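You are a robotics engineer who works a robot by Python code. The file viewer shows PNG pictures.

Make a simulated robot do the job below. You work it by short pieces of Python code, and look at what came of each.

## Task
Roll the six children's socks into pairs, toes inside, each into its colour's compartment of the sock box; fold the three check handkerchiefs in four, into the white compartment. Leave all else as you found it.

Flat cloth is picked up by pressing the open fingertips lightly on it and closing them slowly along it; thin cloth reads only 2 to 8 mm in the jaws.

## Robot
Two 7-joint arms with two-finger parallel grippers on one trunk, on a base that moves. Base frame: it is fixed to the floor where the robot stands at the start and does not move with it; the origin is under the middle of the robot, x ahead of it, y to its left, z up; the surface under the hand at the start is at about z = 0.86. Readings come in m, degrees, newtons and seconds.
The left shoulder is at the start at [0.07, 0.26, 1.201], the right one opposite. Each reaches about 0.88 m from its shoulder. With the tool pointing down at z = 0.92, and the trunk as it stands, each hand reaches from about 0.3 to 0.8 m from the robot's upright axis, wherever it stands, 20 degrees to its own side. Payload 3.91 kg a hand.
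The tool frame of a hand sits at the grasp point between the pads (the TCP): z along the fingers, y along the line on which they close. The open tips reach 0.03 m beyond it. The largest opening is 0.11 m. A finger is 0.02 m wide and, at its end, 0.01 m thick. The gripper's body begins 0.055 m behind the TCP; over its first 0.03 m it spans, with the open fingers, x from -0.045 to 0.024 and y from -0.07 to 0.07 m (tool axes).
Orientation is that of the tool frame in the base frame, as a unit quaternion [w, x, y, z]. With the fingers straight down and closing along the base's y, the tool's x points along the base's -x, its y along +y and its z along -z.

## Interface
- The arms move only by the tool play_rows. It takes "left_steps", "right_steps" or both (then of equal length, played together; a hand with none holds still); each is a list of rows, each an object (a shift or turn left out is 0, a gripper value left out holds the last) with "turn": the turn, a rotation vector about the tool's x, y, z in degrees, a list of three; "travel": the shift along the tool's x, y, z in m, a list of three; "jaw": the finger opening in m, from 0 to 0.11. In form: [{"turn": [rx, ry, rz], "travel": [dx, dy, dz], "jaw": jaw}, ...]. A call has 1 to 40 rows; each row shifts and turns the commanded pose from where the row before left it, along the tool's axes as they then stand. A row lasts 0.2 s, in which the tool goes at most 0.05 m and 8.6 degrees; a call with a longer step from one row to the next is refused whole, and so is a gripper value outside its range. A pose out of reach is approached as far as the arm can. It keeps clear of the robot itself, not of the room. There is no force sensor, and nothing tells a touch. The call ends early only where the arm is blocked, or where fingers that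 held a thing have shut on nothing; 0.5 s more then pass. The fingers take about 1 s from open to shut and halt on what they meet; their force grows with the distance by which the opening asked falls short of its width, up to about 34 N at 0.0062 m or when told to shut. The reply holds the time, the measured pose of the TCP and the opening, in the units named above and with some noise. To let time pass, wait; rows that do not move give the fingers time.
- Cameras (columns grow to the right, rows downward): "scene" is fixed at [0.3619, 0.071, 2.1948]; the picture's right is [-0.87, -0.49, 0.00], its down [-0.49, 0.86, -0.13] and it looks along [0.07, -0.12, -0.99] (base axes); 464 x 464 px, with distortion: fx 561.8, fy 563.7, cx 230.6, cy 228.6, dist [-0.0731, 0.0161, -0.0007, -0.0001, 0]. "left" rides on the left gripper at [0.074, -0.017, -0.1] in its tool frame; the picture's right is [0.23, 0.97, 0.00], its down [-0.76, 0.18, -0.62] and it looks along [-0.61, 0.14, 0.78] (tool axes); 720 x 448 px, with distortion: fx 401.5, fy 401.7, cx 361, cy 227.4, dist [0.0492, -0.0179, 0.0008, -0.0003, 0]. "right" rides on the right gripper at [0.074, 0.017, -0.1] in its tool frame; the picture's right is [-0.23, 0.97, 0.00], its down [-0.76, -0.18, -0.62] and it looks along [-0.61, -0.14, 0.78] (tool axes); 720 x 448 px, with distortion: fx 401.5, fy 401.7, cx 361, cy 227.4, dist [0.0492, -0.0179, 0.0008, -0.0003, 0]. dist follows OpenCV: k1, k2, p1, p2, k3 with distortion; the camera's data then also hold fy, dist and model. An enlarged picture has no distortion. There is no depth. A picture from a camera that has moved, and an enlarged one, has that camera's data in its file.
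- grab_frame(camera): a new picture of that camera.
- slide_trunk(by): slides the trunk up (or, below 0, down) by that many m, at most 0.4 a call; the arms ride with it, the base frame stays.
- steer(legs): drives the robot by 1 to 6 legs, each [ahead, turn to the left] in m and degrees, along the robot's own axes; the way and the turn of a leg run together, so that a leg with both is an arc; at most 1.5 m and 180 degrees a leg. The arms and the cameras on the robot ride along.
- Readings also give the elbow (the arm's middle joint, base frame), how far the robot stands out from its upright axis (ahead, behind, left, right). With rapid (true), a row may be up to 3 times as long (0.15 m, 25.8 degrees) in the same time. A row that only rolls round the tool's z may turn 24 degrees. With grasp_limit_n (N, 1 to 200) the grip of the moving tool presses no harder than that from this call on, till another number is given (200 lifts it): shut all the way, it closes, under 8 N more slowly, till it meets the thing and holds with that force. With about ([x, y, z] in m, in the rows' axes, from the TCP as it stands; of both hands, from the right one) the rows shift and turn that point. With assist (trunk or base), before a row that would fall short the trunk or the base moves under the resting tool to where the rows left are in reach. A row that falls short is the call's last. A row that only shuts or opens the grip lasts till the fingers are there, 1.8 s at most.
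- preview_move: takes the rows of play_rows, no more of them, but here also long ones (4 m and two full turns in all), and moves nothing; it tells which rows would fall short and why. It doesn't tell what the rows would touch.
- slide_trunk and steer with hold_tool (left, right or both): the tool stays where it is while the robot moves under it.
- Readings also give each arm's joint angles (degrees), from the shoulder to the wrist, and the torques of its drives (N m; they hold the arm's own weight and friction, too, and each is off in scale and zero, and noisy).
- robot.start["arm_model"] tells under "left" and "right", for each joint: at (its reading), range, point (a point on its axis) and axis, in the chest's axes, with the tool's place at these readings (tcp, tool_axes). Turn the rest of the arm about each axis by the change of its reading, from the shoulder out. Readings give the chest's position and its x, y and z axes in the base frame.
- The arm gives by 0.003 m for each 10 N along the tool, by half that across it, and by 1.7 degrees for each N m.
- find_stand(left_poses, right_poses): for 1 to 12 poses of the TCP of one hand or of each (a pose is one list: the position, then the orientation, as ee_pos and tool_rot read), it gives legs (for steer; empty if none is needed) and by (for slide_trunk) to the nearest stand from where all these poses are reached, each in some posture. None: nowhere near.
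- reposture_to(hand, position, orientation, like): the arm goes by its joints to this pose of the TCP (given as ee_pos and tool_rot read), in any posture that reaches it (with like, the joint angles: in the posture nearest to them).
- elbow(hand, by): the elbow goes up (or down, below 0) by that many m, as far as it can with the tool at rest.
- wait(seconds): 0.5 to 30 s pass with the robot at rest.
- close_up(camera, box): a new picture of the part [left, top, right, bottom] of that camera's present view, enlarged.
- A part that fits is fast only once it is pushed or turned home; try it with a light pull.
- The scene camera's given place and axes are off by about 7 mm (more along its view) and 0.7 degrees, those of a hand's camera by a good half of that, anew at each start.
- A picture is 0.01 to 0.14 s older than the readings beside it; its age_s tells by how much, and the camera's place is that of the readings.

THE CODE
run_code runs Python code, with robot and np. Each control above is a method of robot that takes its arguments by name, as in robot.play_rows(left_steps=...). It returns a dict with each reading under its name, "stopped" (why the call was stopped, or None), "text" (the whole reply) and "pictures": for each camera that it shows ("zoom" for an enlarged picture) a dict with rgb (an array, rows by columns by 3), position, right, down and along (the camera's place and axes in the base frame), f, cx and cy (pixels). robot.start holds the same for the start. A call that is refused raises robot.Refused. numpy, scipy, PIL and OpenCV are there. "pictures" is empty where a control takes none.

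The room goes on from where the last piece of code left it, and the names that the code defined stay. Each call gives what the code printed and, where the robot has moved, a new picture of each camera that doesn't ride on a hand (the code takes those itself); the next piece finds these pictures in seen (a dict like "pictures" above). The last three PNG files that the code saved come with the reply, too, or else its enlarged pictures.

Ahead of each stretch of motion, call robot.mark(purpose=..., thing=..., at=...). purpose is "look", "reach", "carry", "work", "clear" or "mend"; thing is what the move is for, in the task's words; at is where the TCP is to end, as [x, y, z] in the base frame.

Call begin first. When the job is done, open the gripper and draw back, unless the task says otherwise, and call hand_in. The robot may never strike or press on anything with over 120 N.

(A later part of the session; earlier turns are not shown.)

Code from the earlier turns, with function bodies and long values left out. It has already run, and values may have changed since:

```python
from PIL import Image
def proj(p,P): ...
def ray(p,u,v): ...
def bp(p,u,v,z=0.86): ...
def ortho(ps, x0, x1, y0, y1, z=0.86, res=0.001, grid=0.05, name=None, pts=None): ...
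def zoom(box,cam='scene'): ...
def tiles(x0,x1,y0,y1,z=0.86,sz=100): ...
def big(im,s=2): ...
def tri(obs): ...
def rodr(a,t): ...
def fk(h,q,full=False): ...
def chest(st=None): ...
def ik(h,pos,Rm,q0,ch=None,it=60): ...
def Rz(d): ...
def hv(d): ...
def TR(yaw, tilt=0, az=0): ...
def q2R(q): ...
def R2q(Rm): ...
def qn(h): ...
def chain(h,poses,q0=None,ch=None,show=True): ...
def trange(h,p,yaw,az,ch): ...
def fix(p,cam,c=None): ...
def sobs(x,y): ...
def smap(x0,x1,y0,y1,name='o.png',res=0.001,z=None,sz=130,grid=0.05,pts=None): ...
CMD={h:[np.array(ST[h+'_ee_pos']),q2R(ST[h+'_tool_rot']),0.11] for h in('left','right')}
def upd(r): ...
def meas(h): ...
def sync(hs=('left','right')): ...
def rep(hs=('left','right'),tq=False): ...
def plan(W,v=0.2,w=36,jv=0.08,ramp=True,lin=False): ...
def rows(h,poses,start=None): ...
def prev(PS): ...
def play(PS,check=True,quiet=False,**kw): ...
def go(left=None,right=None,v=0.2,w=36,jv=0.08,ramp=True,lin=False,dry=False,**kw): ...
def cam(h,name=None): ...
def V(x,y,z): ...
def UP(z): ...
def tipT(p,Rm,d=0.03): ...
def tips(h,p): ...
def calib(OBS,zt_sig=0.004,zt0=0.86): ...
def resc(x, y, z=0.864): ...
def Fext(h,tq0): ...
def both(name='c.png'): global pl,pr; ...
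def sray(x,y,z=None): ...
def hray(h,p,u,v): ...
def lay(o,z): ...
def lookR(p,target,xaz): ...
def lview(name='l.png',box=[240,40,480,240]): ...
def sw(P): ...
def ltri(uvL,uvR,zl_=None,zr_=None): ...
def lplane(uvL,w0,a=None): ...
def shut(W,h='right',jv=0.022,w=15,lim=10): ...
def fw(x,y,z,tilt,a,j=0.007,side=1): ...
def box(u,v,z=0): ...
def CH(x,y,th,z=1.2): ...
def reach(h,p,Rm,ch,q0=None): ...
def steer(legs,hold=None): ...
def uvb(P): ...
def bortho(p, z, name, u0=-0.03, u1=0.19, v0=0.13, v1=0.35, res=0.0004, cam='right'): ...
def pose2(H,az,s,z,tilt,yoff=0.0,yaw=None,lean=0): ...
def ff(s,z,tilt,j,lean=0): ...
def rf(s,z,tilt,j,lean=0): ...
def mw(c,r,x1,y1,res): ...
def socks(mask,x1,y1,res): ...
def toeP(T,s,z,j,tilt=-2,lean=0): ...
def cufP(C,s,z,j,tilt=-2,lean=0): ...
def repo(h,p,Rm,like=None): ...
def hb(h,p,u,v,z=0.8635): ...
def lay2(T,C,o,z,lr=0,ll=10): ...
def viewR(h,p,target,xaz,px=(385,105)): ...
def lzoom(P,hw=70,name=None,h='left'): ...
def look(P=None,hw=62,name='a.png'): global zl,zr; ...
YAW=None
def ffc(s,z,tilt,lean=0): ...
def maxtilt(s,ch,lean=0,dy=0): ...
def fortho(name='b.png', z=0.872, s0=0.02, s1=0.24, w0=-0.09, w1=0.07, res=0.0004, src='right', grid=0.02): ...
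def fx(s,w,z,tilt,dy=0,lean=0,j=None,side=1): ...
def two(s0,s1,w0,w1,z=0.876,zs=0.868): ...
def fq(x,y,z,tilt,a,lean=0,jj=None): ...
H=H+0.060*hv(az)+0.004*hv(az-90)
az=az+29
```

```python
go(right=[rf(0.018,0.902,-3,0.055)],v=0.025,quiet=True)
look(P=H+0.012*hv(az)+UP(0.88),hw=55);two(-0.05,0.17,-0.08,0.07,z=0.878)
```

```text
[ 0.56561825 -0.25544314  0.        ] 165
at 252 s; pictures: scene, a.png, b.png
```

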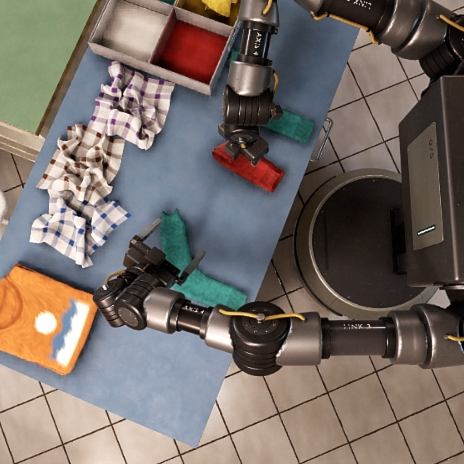

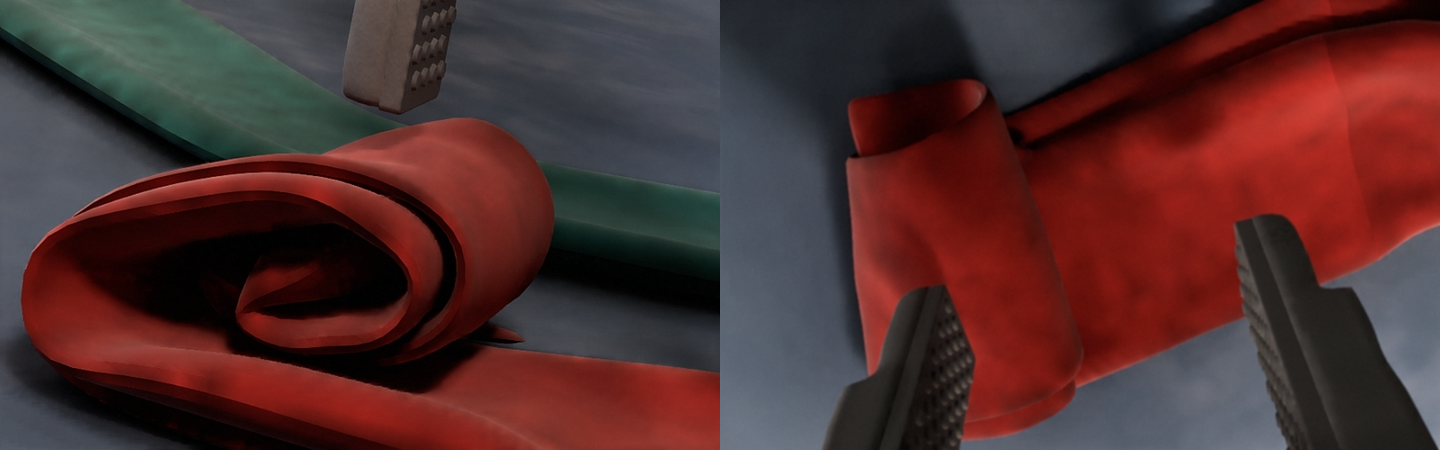

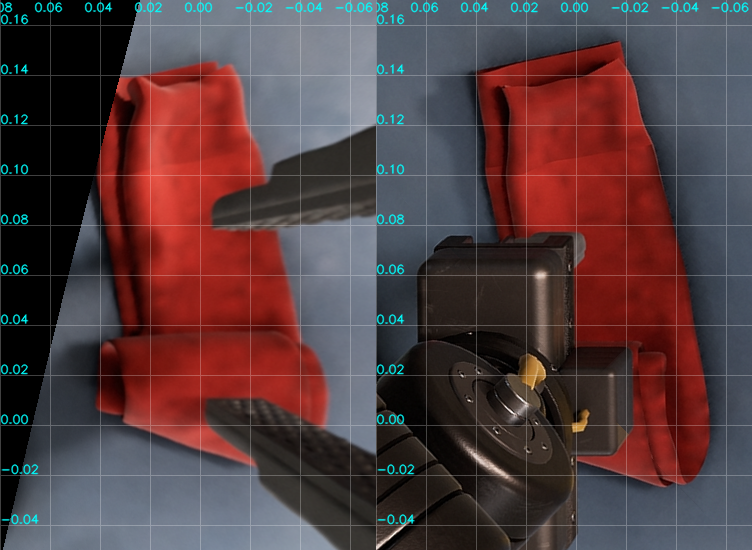

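```python
H=H+0.003*hv(az-90)
go(right=[ff(0.024,0.905,-10,0.046),ff(0.023,0.8735,-13,0.046)],v=0.07,w=30,jv=0.05,quiet=True)
shut([ff(0.023,0.8735,-12,0.032),ff(0.023,0.874,0,0.016)],lim=8)
look(P=H+0.02*hv(az)+UP(0.88),hw=55,name='b.png')
j=0.012
go(right=[fx(0.029,0.0,0.887,10,3,0),fx(0.047,0.0,0.886,24,10,0)],v=0.06,w=30)
look(hw=55)
```

```text
right t=257.2 [ 0.5514 -0.248   0.9055] err mm [-0.5  0.7  1.5] deg [0.2 0.1 0. ] jaw 0.014 q [104, 20, -120, 108, -62, 5, 130] [18.73, 0.61, 7.0, -1.25, -0.09, 0.15, 0.15]
  right t=258.9 [ 0.5133 -0.2392  0.9168] err mm [-1.   0.6  1. ] deg [ 0.3 -0.  -0.1] jaw 0.0126 q [108, 2, -124, 122, -73, -13, 152] [19.0, 2.54, 5.38, -1.42, -0.81, 0.02, 0.02]
at 259 s; pictures: scene, b.png, a.png
```

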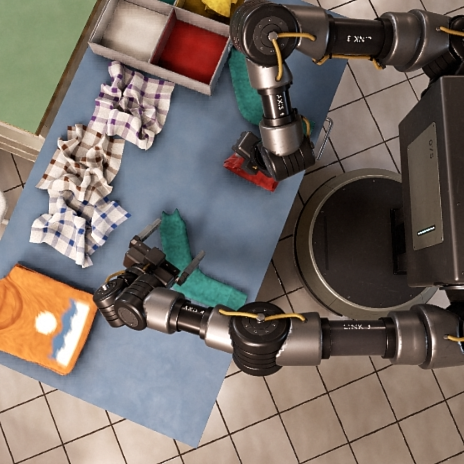

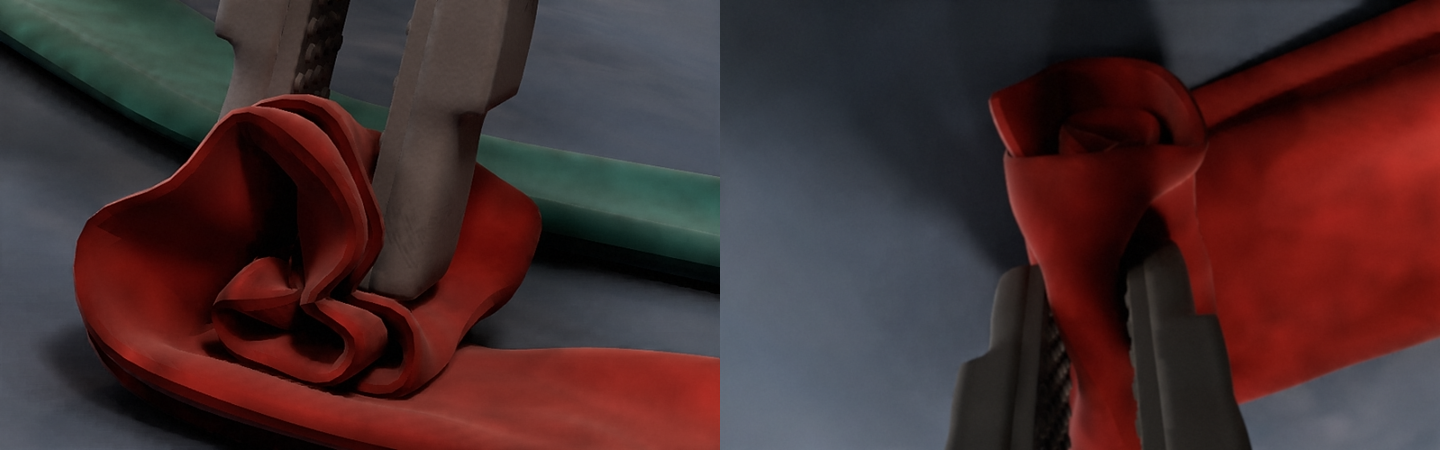

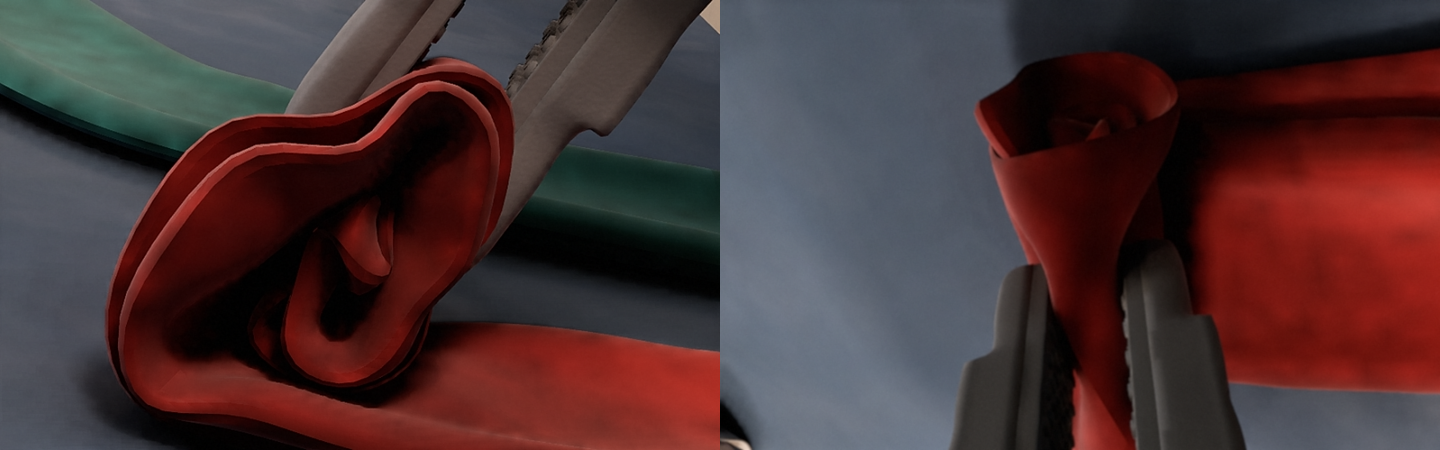

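```python
H=H+0.047*hv(az);az=az+10;CMD['right'][2]=0.012
go(right=[rf(-0.011,0.891,15,0.034),rf(-0.008,0.892,8,0.055),rf(0.004,0.895,5,0.06),rf(0.020,0.893,2,0.06),rf(0.026,0.880,-3,0.06)],v=0.045,w=30,jv=0.06,grasp_limit_n=200,quiet=True)
go(right=[rf(0.025,0.908,-3,0.06)],v=0.05,quiet=True)
look(P=H+0.016*hv(az)+UP(0.88),hw=55);two(-0.05,0.13,-0.08,0.07,z=0.878)
```

```text
[ 0.52099619 -0.24038087  0.        ] 175
at 263 s; pictures: scene, a.png, b.png
```

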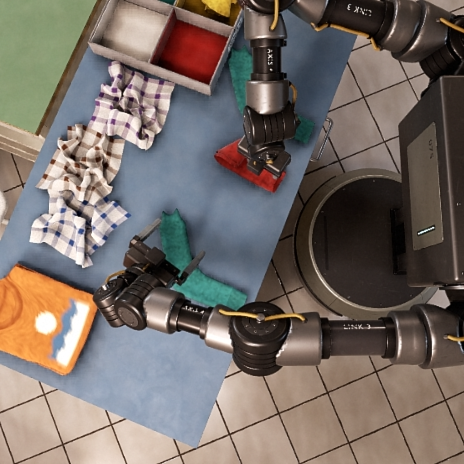

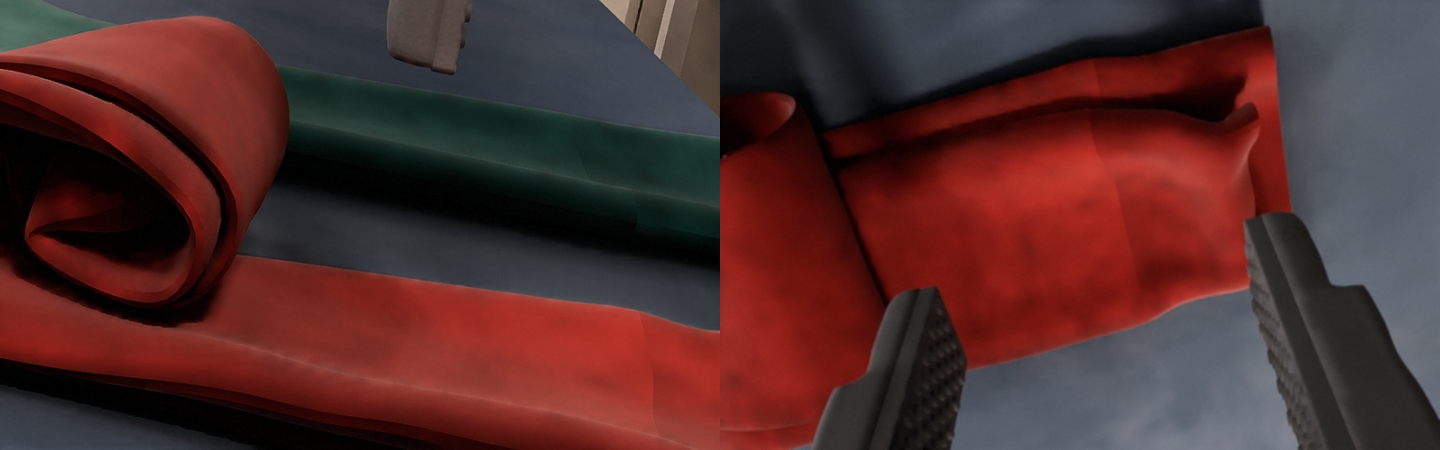

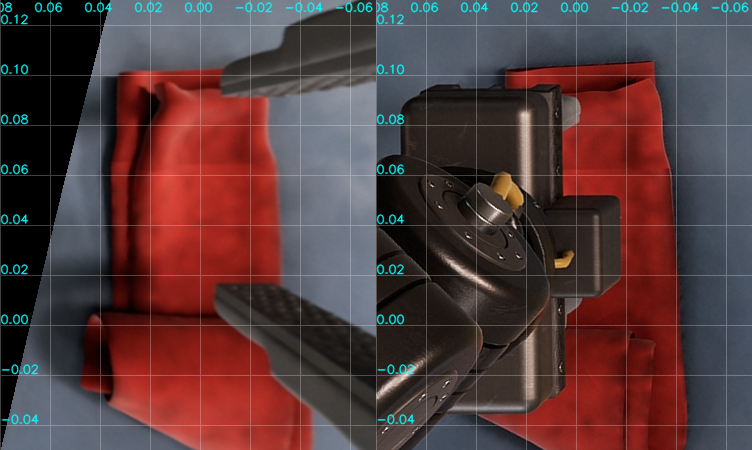

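```python
import inspect
print(H,az,YAW,j)
print(CMD)
two(-0.08,0.14,-0.08,0.08,0.875)
```

```text
[ 0.52099619 -0.24038087  0.        ] 175 None 0.012
{'left': [array([0.55, 0.03, 0.99]), array([[ 0.03037934,  0.9908347 , -0.13161948],
       [ 0.56645556, -0.12555958, -0.81447092],
       [-0.82353214, -0.04981349, -0.56507825]]), 0.11], 'right': [array([ 0.46781054, -0.23572772,  0.93952896]), array([[-8.71557427e-02, -9.94829448e-01, -5.21368021e-02],
       [-9.96194698e-01,  8.70362988e-02,  4.56137914e-03],
       [-6.93889390e-18,  5.23359562e-02, -9.98629535e-01]]), 0.06]}
[ 0.52099619 -0.24038087  0.        ] 175
at 263 s; pictures: b.png
```

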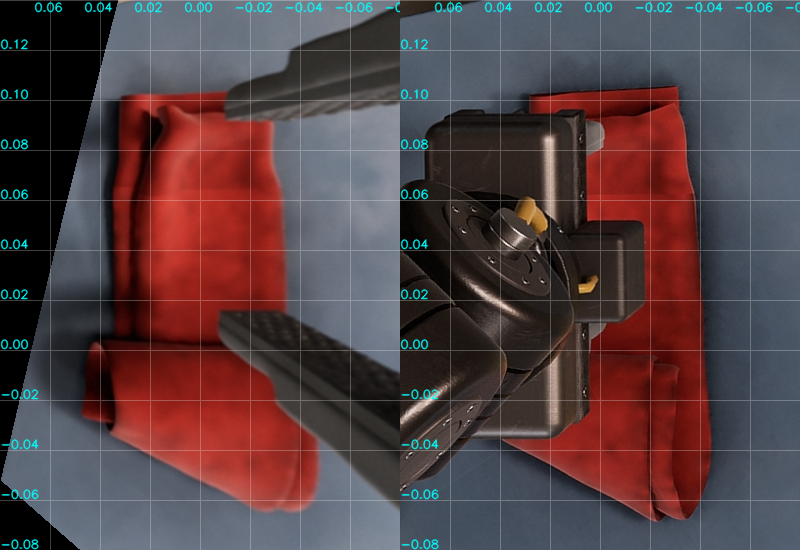

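```python
look(V(*(H[:2]-0.02*hv(az)[:2]),0.88),hw=70)
r=robot.grab_frame(camera='scene');Image.fromarray(r['pictures']['scene']['rgb']).resize((928,928),Image.LANCZOS).save('s.png')
```

```text
at 263 s; pictures: a.png, s.png
```

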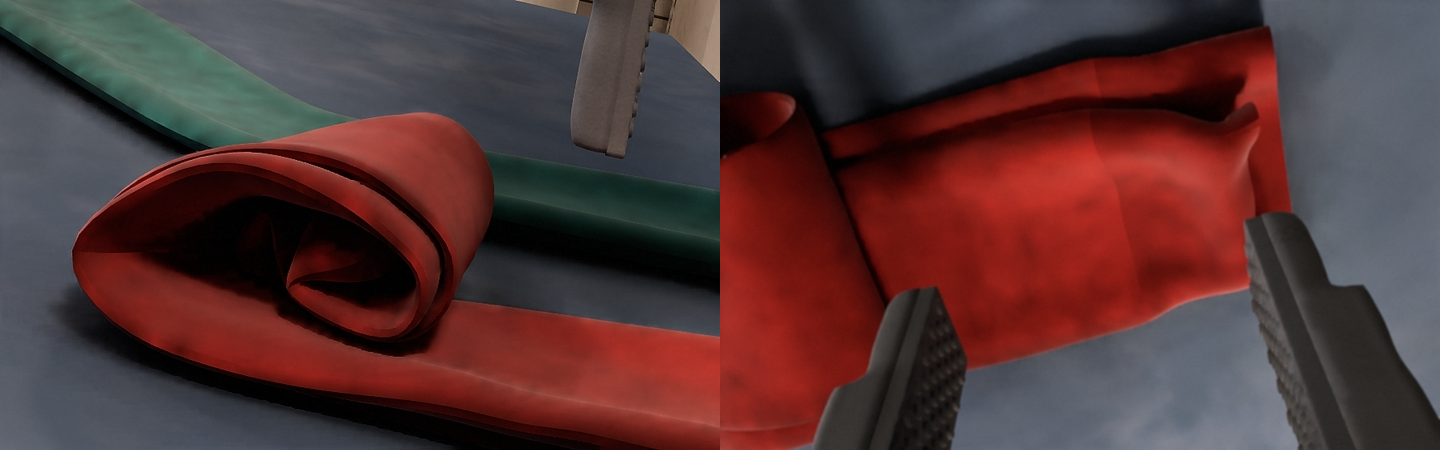

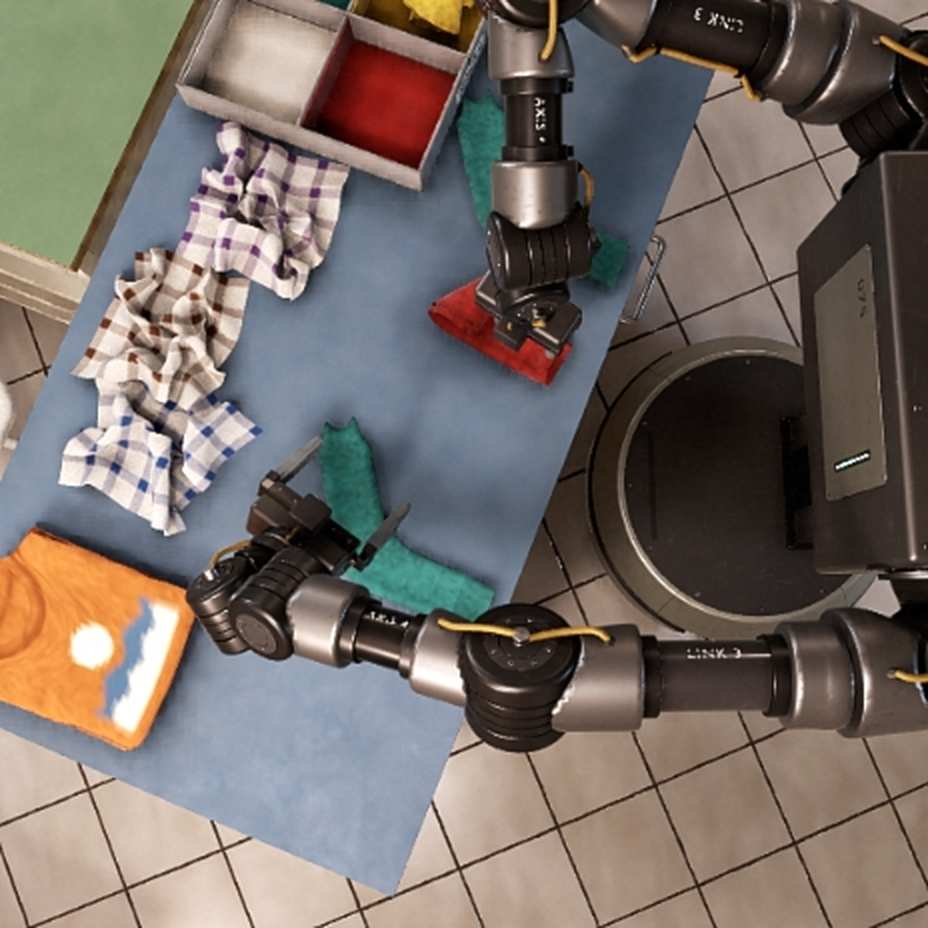

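```python
import linecache
fn=inspect.getsourcefile(go) or go.__code__.co_filename
print(fn, shut.__code__.co_filename, two.__code__.co_filename)
pre=fn.rstrip('>0123456789')
ks=[k for k in linecache.cache if k.startswith(pre)]
print(len(ks),ks[-5:])
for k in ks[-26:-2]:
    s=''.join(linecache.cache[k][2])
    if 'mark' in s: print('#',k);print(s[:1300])
```

```text
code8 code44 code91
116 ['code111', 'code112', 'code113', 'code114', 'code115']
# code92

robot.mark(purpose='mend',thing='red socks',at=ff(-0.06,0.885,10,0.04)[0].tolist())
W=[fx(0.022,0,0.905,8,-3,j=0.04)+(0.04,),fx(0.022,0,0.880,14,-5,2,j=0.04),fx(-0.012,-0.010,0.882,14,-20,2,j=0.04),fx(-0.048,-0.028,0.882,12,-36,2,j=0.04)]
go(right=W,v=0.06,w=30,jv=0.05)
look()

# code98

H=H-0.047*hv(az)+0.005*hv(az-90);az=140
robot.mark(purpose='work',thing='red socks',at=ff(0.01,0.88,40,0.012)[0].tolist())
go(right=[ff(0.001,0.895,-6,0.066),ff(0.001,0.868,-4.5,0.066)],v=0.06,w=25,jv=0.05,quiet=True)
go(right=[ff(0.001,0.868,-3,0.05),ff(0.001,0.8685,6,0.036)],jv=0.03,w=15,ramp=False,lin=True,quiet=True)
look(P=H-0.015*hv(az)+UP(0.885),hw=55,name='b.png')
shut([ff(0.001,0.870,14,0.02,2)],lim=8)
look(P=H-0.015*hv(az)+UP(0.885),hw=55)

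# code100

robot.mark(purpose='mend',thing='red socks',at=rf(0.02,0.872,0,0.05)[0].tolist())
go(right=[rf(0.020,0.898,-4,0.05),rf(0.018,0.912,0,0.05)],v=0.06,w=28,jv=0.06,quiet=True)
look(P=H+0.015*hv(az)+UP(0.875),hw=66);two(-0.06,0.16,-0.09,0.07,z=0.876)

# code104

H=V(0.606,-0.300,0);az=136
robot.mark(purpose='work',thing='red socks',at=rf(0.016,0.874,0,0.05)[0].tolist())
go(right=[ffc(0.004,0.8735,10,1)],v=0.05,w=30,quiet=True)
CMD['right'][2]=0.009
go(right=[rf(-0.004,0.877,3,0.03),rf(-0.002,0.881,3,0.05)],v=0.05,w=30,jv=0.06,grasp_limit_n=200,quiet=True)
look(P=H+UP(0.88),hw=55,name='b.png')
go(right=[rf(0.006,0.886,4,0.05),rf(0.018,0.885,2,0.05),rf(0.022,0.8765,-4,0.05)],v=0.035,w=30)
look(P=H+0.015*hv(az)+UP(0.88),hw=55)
at 263 s; pictures: none, as the robot has not moved
```

```python
robot.mark(purpose='reach',thing='red socks',at=rf(0.073,0.862,4,0.035)[0].tolist())
go(right=[rf(0.066,0.888,3,0.038),rf(0.073,0.872,4,0.035),rf(0.073,0.8622,4,0.035)],v=0.08,w=30,jv=0.06,grasp_limit_n=200)
look(P=H+0.085*hv(az)+UP(0.87),hw=50,name='b.png')
shut([rf(0.073,0.8622,5,0.022),rf(0.073,0.863,5,0.012)],lim=8)
look(P=H+0.075*hv(az)+UP(0.87),hw=50)
```

```text
right t=265.0 [ 0.4279 -0.2324  0.8926] err mm [-0.9 -0.1  1.7] deg [ 0.2 -0.1 -0.1] jaw 0.0367 q [103, 6, -117, 124, -65, -6, 150] [16.36, 1.04, 5.63, -0.94, 0.19, 0.15, 0.16]
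  right t=267.4 [ 0.4385 -0.233   0.8936] err mm [-1.2  0.3  1.2] deg [ 0.  -0.   0.2] jaw 0.0042 q [104, 6, -118, 124, -64, -5, 148] [16.52, 1.69, 5.24, -2.48, -0.01, 0.16, 0.1]
at 268 s; pictures: scene, b.png, a.png
```

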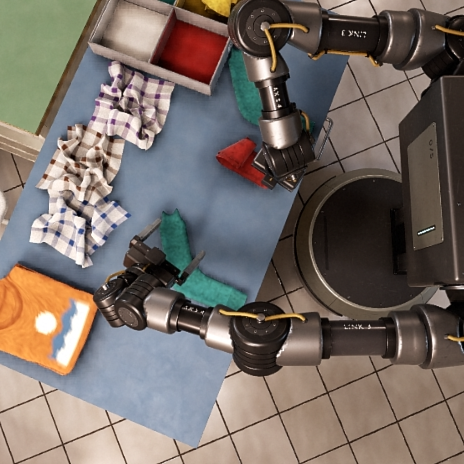

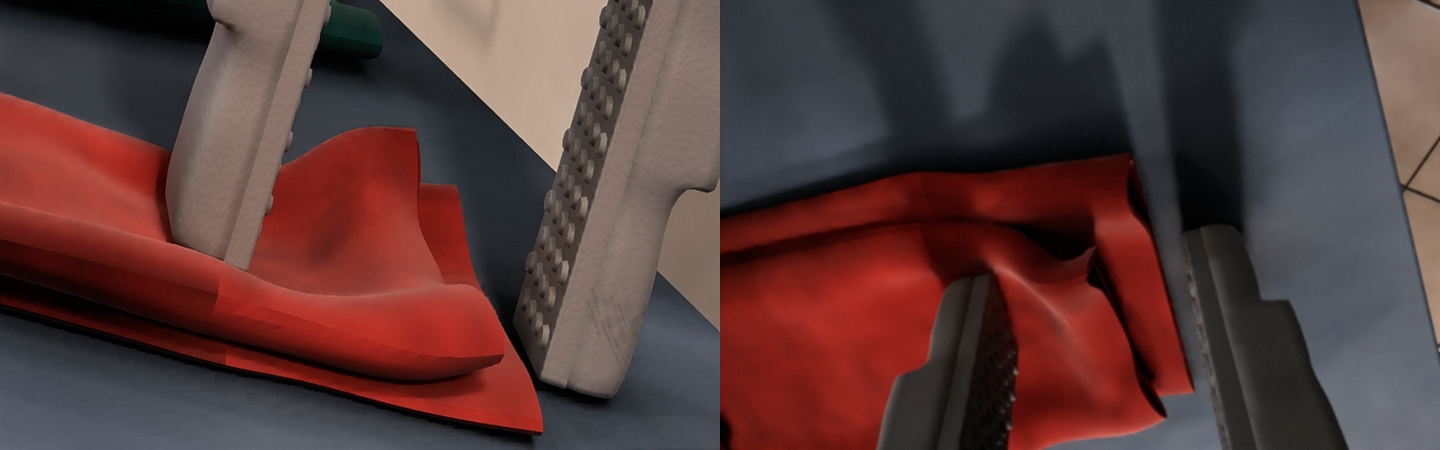

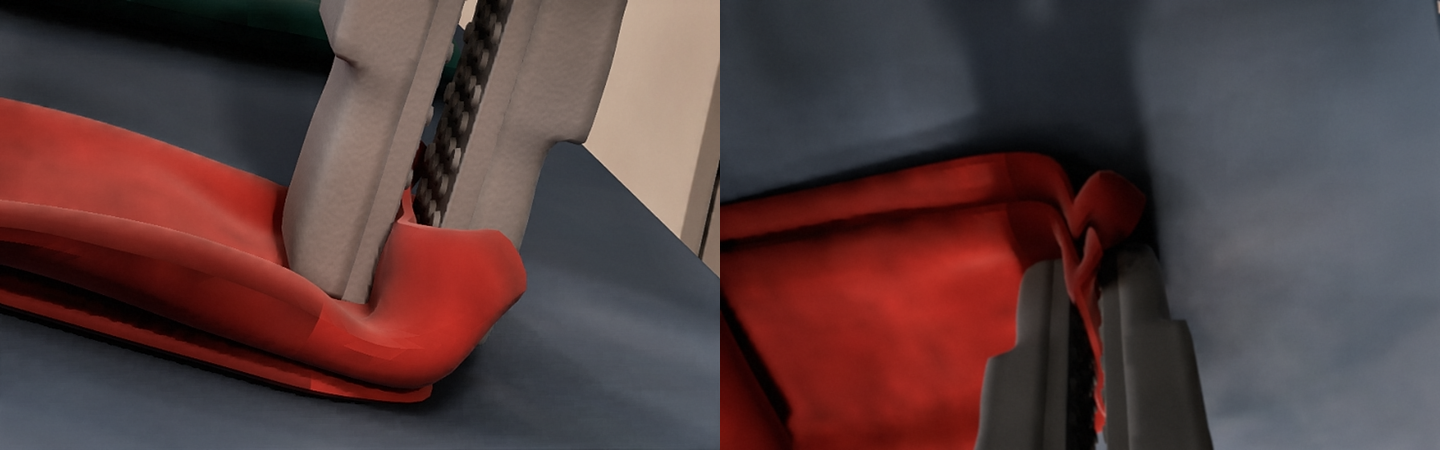

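```python
j=0.005
W=[ffc(0.070,0.882,4),ffc(0.050,0.911,-2),ffc(0.010,0.932,-14)]
W2=[ffc(-0.028,0.922,-26),ffc(-0.046,0.899,-32)]
robot.mark(purpose='work',thing='red socks',at=W2[-1][0].tolist())
go(right=W+W2[:1],v=0.08,w=30)
look(P=H-0.01*hv(az)+UP(0.895),hw=70)
```

```text
right t=270.3 [ 0.5638 -0.2444  0.9475] err mm [-0.4 -0.2 -0.4] deg [ 0.2 -0.2  0.2] jaw 0.0045 q [105, 24, -120, 92, -60, 38, 104] [21.08, 0.41, 7.55, -1.76, 0.44, 0.42, 0.25]
at 270 s; pictures: scene, a.png
```

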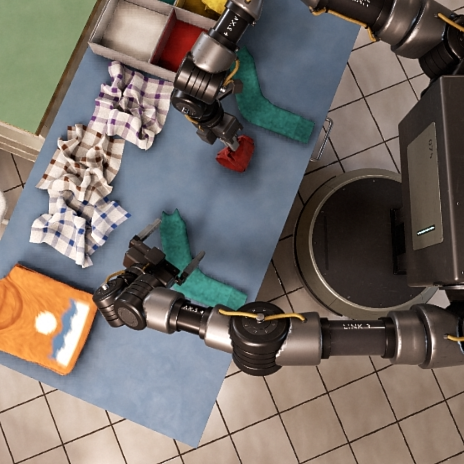

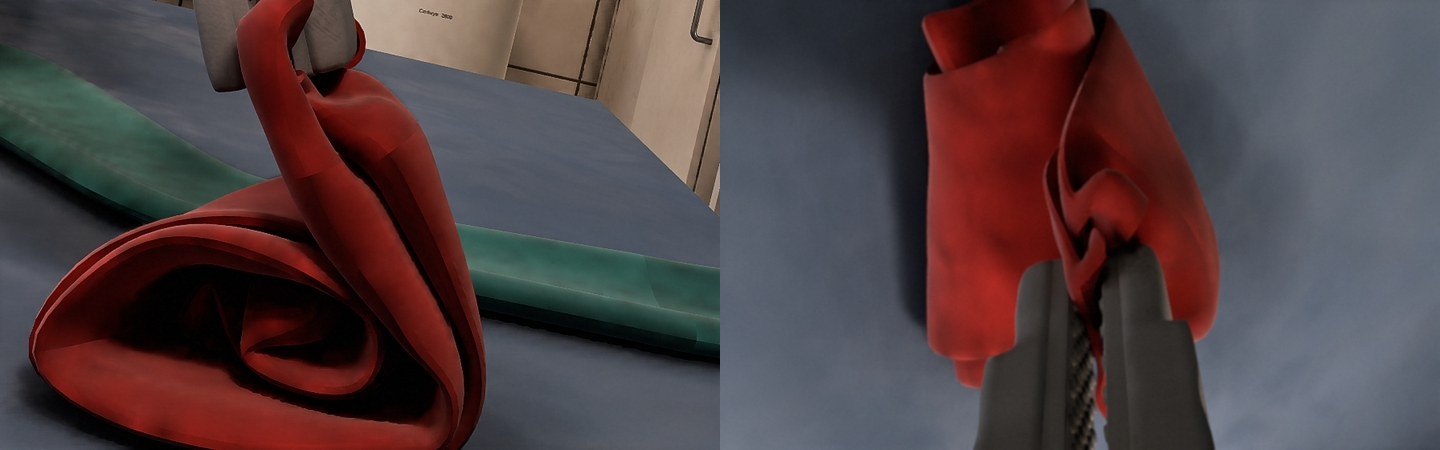

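```python
go(right=[ffc(-0.046,0.908,-32),ffc(-0.059,0.893,-36)],v=0.06,w=30)
look(P=H-0.03*hv(az)+UP(0.89),hw=70)
two(-0.12,0.04,-0.08,0.08,0.885,0.875)
```

```text
right t=271.9 [ 0.599  -0.2469  0.9158] err mm [-0.4  0.3 -0. ] deg [-0.  -0.1  0.2] jaw 0.0045 q [100, 19, -128, 72, -60, 55, 89] [22.56, 0.08, 5.9, -3.83, -0.06, 0.71, 0.15]
[ 0.52099619 -0.24038087  0.        ] 175
at 272 s; pictures: scene, a.png, b.png
```

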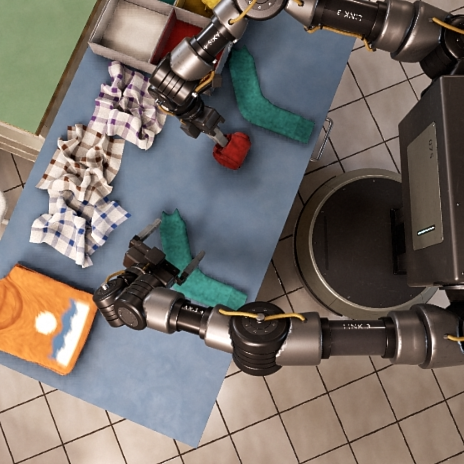

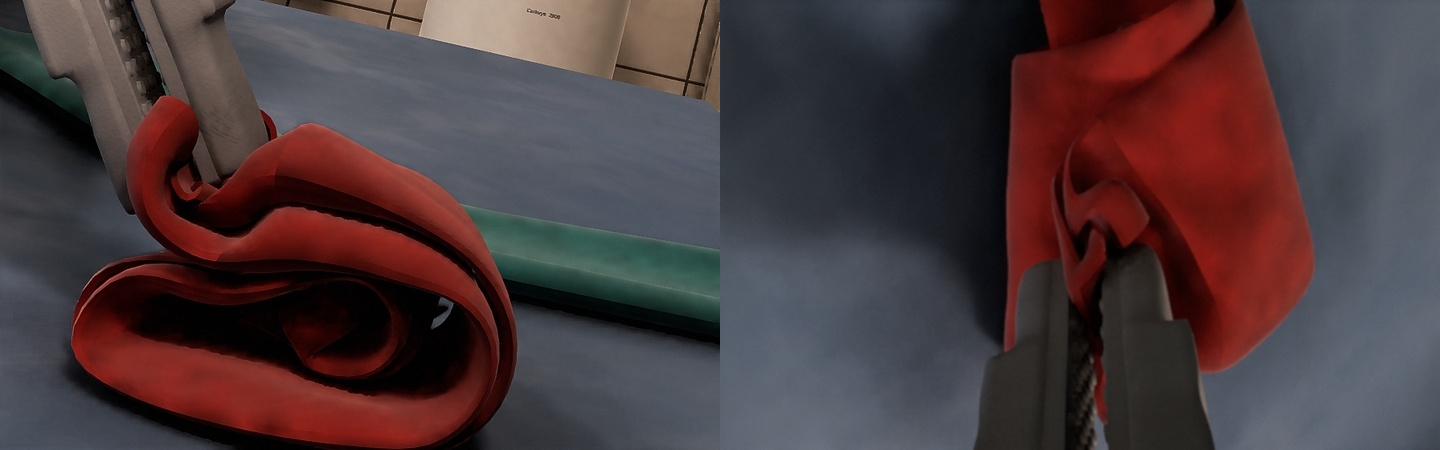

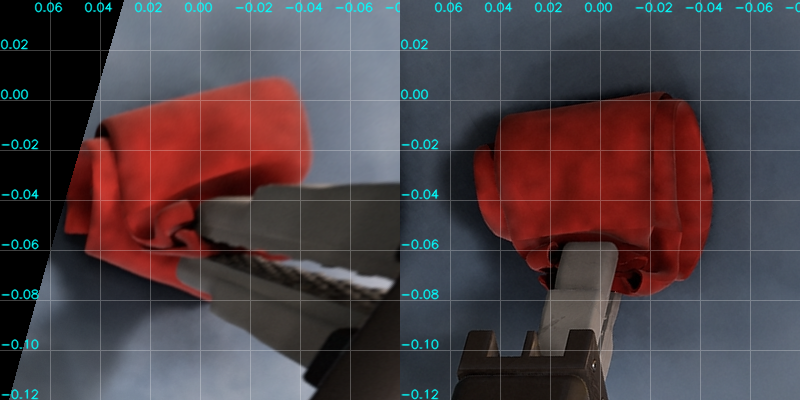

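```python
CMD['right'][2]=0.005
robot.mark(purpose='work',thing='red socks',at=ff(-0.074,0.897,-10,0.05)[0].tolist())
go(right=[ff(-0.060,0.895,-26,0.022),ff(-0.068,0.896,-18,0.036),ff(-0.074,0.900,-12,0.046),ff(-0.066,0.920,-5,0.065)],v=0.05,w=28,jv=0.05,grasp_limit_n=200)
look(P=H-0.04*hv(az)+UP(0.885),hw=70)
two(-0.12,0.04,-0.08,0.08,0.885,0.875)
```

```text
right t=273.8 [ 0.6214 -0.249   0.9469] err mm [-0.2  0.2 -0.2] deg [0.  0.1 0.2] jaw 0.065 q [109, 22, -124, 94, -61, 21, 105] [21.7, 0.02, 7.14, -3.3, 0.0, 0.32, 0.26]
[ 0.52099619 -0.24038087  0.        ] 175
at 274 s; pictures: scene, a.png, b.png
```

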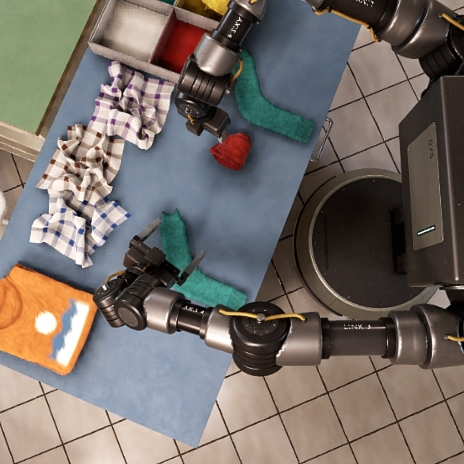

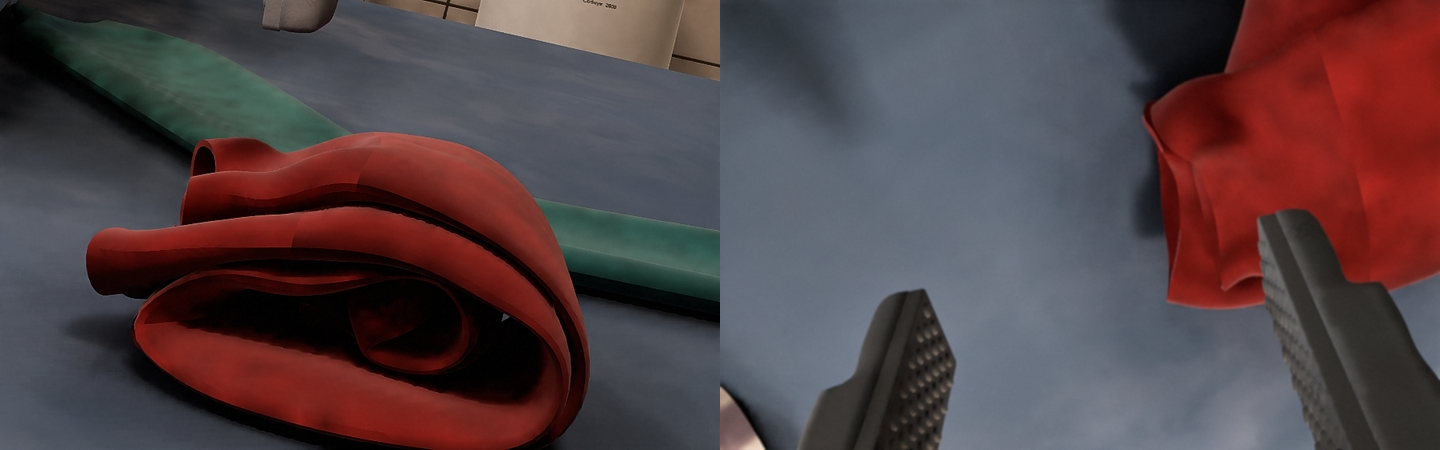

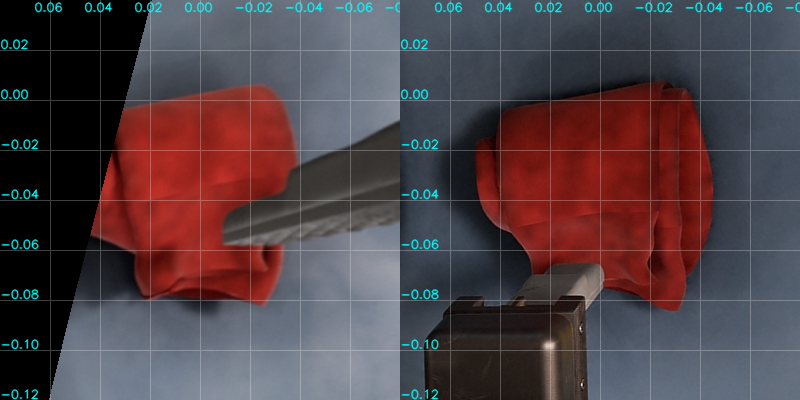

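```python
H=H+0.006*hv(az-90)
robot.mark(purpose='reach',thing='red socks',at=rf(-0.066,0.866,0,0.078)[0].tolist())
go(right=[rf(-0.066,0.915,0,0.078),rf(-0.066,0.890,0,0.078),rf(-0.067,0.8665,0,0.078)],v=0.09,w=28,jv=0.06,grasp_limit_n=200)
look(P=H-0.035*hv(az)+UP(0.885),hw=70)
```

```text
right t=275.8 [ 0.5485 -0.237   0.8978] err mm [-0.9 -0.2  1.3] deg [ 0.2 -0.1  0.1] jaw 0.0781 q [105, 18, -122, 107, -60, 6, 121] [19.06, 0.9, 5.34, -1.41, 0.25, 0.31, 0.27]
at 276 s; pictures: scene, a.png
```

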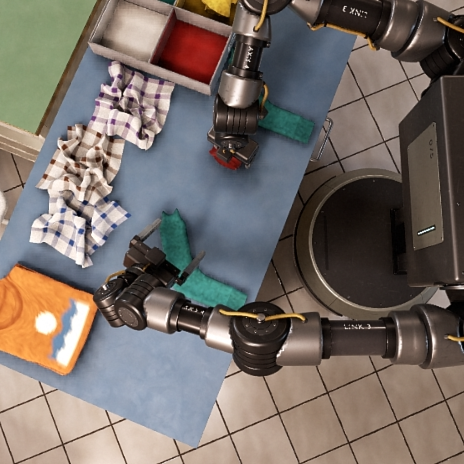

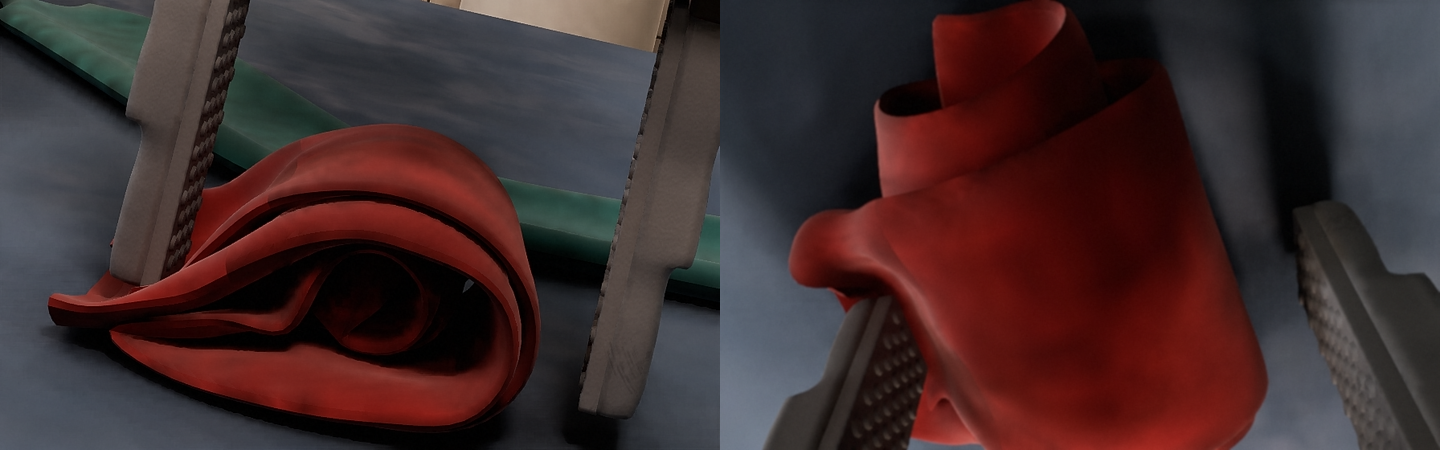

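```python
robot.mark(purpose='mend',thing='red socks',at=ff(-0.044,0.868,-6,0.046)[0].tolist())
go(right=[rf(-0.067,0.890,0,0.078),rf(-0.074,0.912,0,0.07),rf(-0.092,0.908,-4,0.05)],v=0.09,w=28,jv=0.06)
look(P=H-0.04*hv(az)+UP(0.885),hw=70)
two(-0.12,0.04,-0.08,0.08,0.88,0.872)
```

```text
right t=277.4 [ 0.5896 -0.2398  0.9391] err mm [-0.8  0.6 -0.6] deg [-0.1  0.1  0.1] jaw 0.0498 q [109, 21, -122, 99, -61, 17, 112] [20.43, 0.06, 7.05, -3.68, 0.06, 0.15, 0.13]
[ 0.52151912 -0.2344037   0.        ] 175
at 277 s; pictures: scene, a.png, b.png
```

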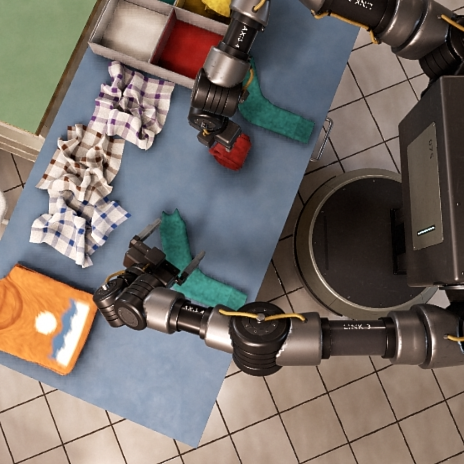

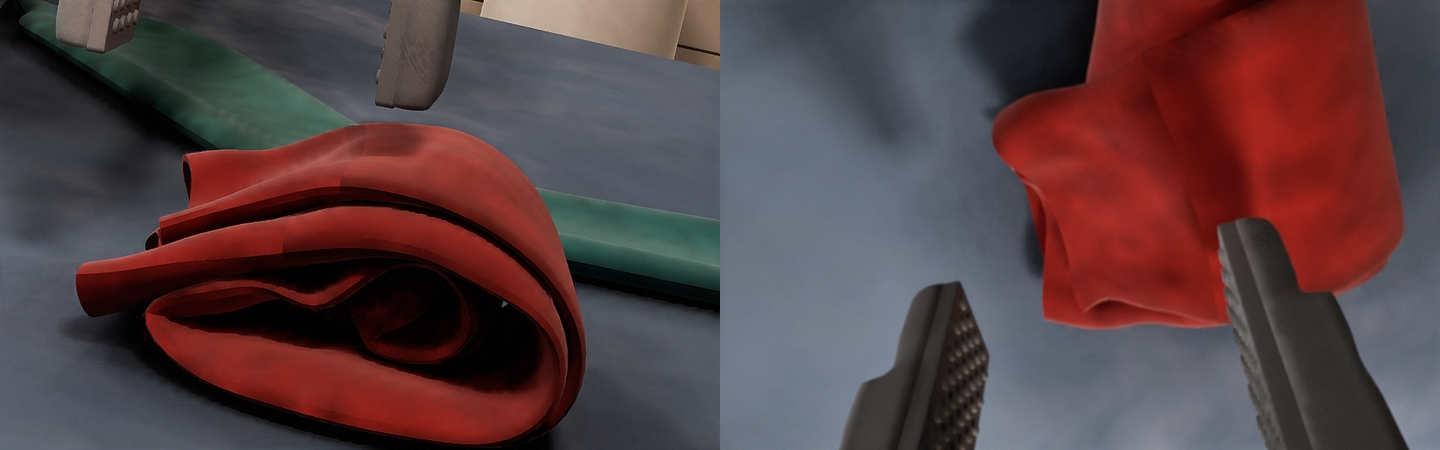

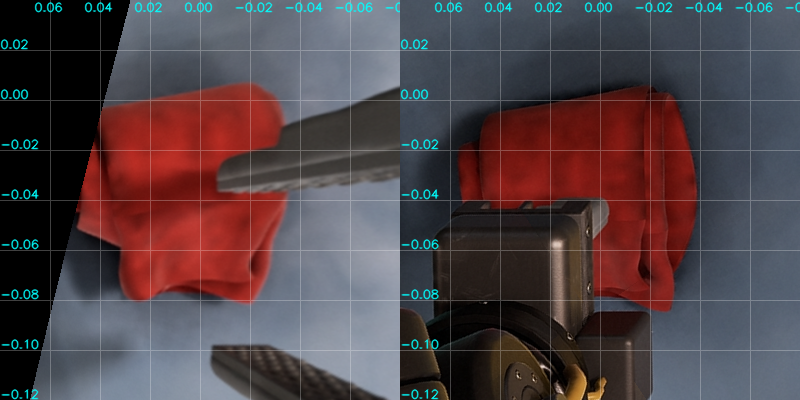

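```python
robot.mark(purpose='reach',thing='red socks',at=ff(-0.043,0.873,-11,0.046)[0].tolist())
go(right=[ff(-0.043,0.895,-9,0.046),ff(-0.043,0.8735,-11,0.046)],v=0.07,w=28,jv=0.06,quiet=True)
look(P=H-0.04*hv(az)+UP(0.885),hw=70,name='b.png')
shut([ff(-0.043,0.8735,-10,0.032),ff(-0.043,0.875,0,0.018)],lim=8)
look(P=H-0.04*hv(az)+UP(0.885),hw=70)
```

```text
right t=283.5 [ 0.5727 -0.2383  0.9064] err mm [-0.6  0.6  1.4] deg [0.1 0.6 0.4] jaw 0.0048 q [105, 19, -122, 103, -60, 9, 116] [18.28, 1.4, 5.4, -3.21, -0.09, -0.11, 0.02]
at 284 s; pictures: scene, b.png, a.png
```

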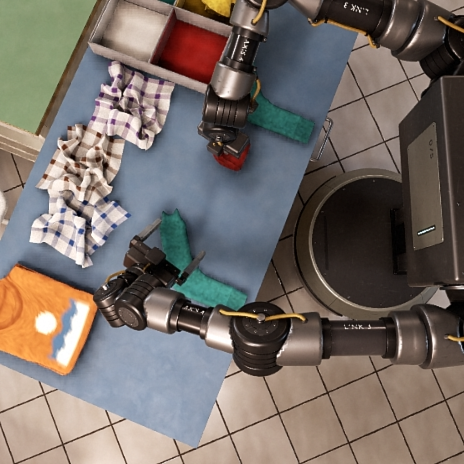

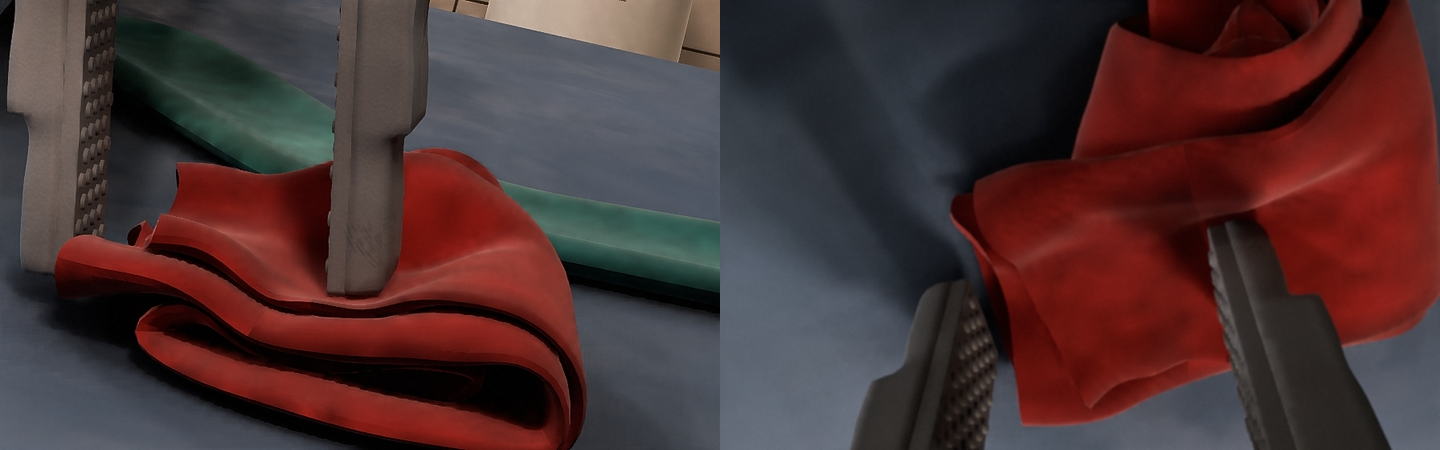

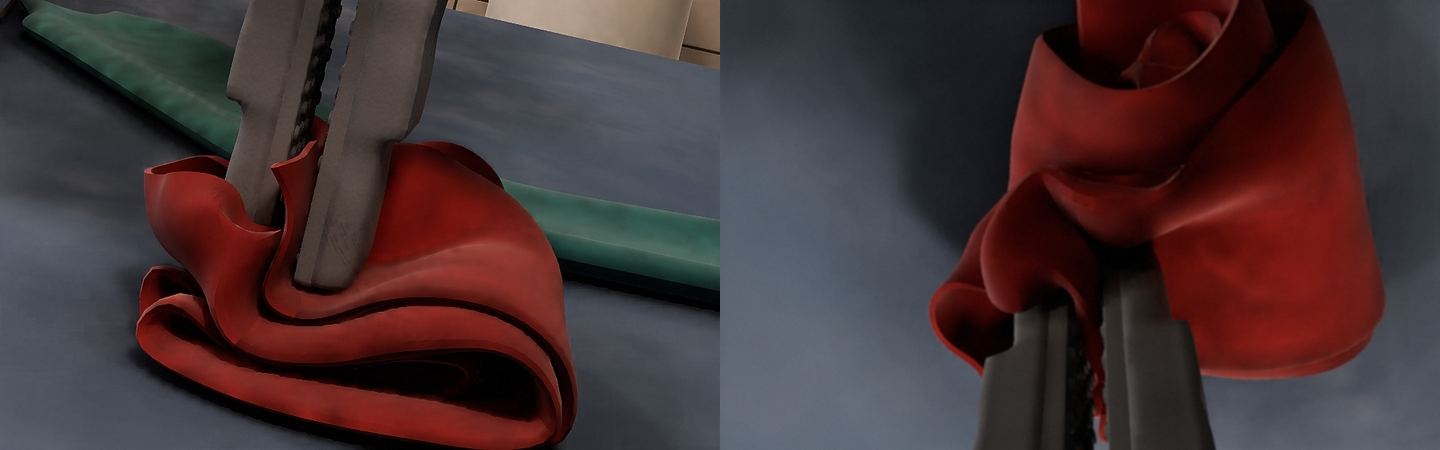

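```python
CMD['right'][2]=0.005
robot.mark(purpose='mend',thing='red socks',at=ff(-0.043,0.872,-20,0.01)[0].tolist())
go(right=[ff(-0.043,0.8745,4,0.022),ff(-0.043,0.873,-2,0.044),ff(-0.043,0.872,-10,0.046)],v=0.07,w=28,jv=0.06,grasp_limit_n=200)
look(P=H-0.04*hv(az)+UP(0.885),hw=70,name='b.png')
go(right=[ff(-0.043,0.872,-12.5,0.034),ff(-0.043,0.872,-17,0.022)],jv=0.03,w=15,ramp=False,lin=True)
look(P=H-0.04*hv(az)+UP(0.885),hw=70)
```

```text
right t=285.1 [ 0.5909 -0.2403  0.8992] err mm [-1.2  0.3  1.6] deg [0.  0.6 0.2] jaw 0.0442 q [103, 21, -123, 93, -58, 21, 106] [18.8, -0.35, 5.99, -3.12, -0.13, 0.08, 0.13]
  right t=286.4 [ 0.5833 -0.2396  0.8981] err mm [-0.3  0.2  0.6] deg [0.  0.2 0.2] jaw 0.0216 q [102, 22, -122, 90, -58, 28, 104] [21.05, 0.15, 6.8, -2.11, 0.23, 0.39, 0.19]
at 286 s; pictures: scene, b.png, a.png
```

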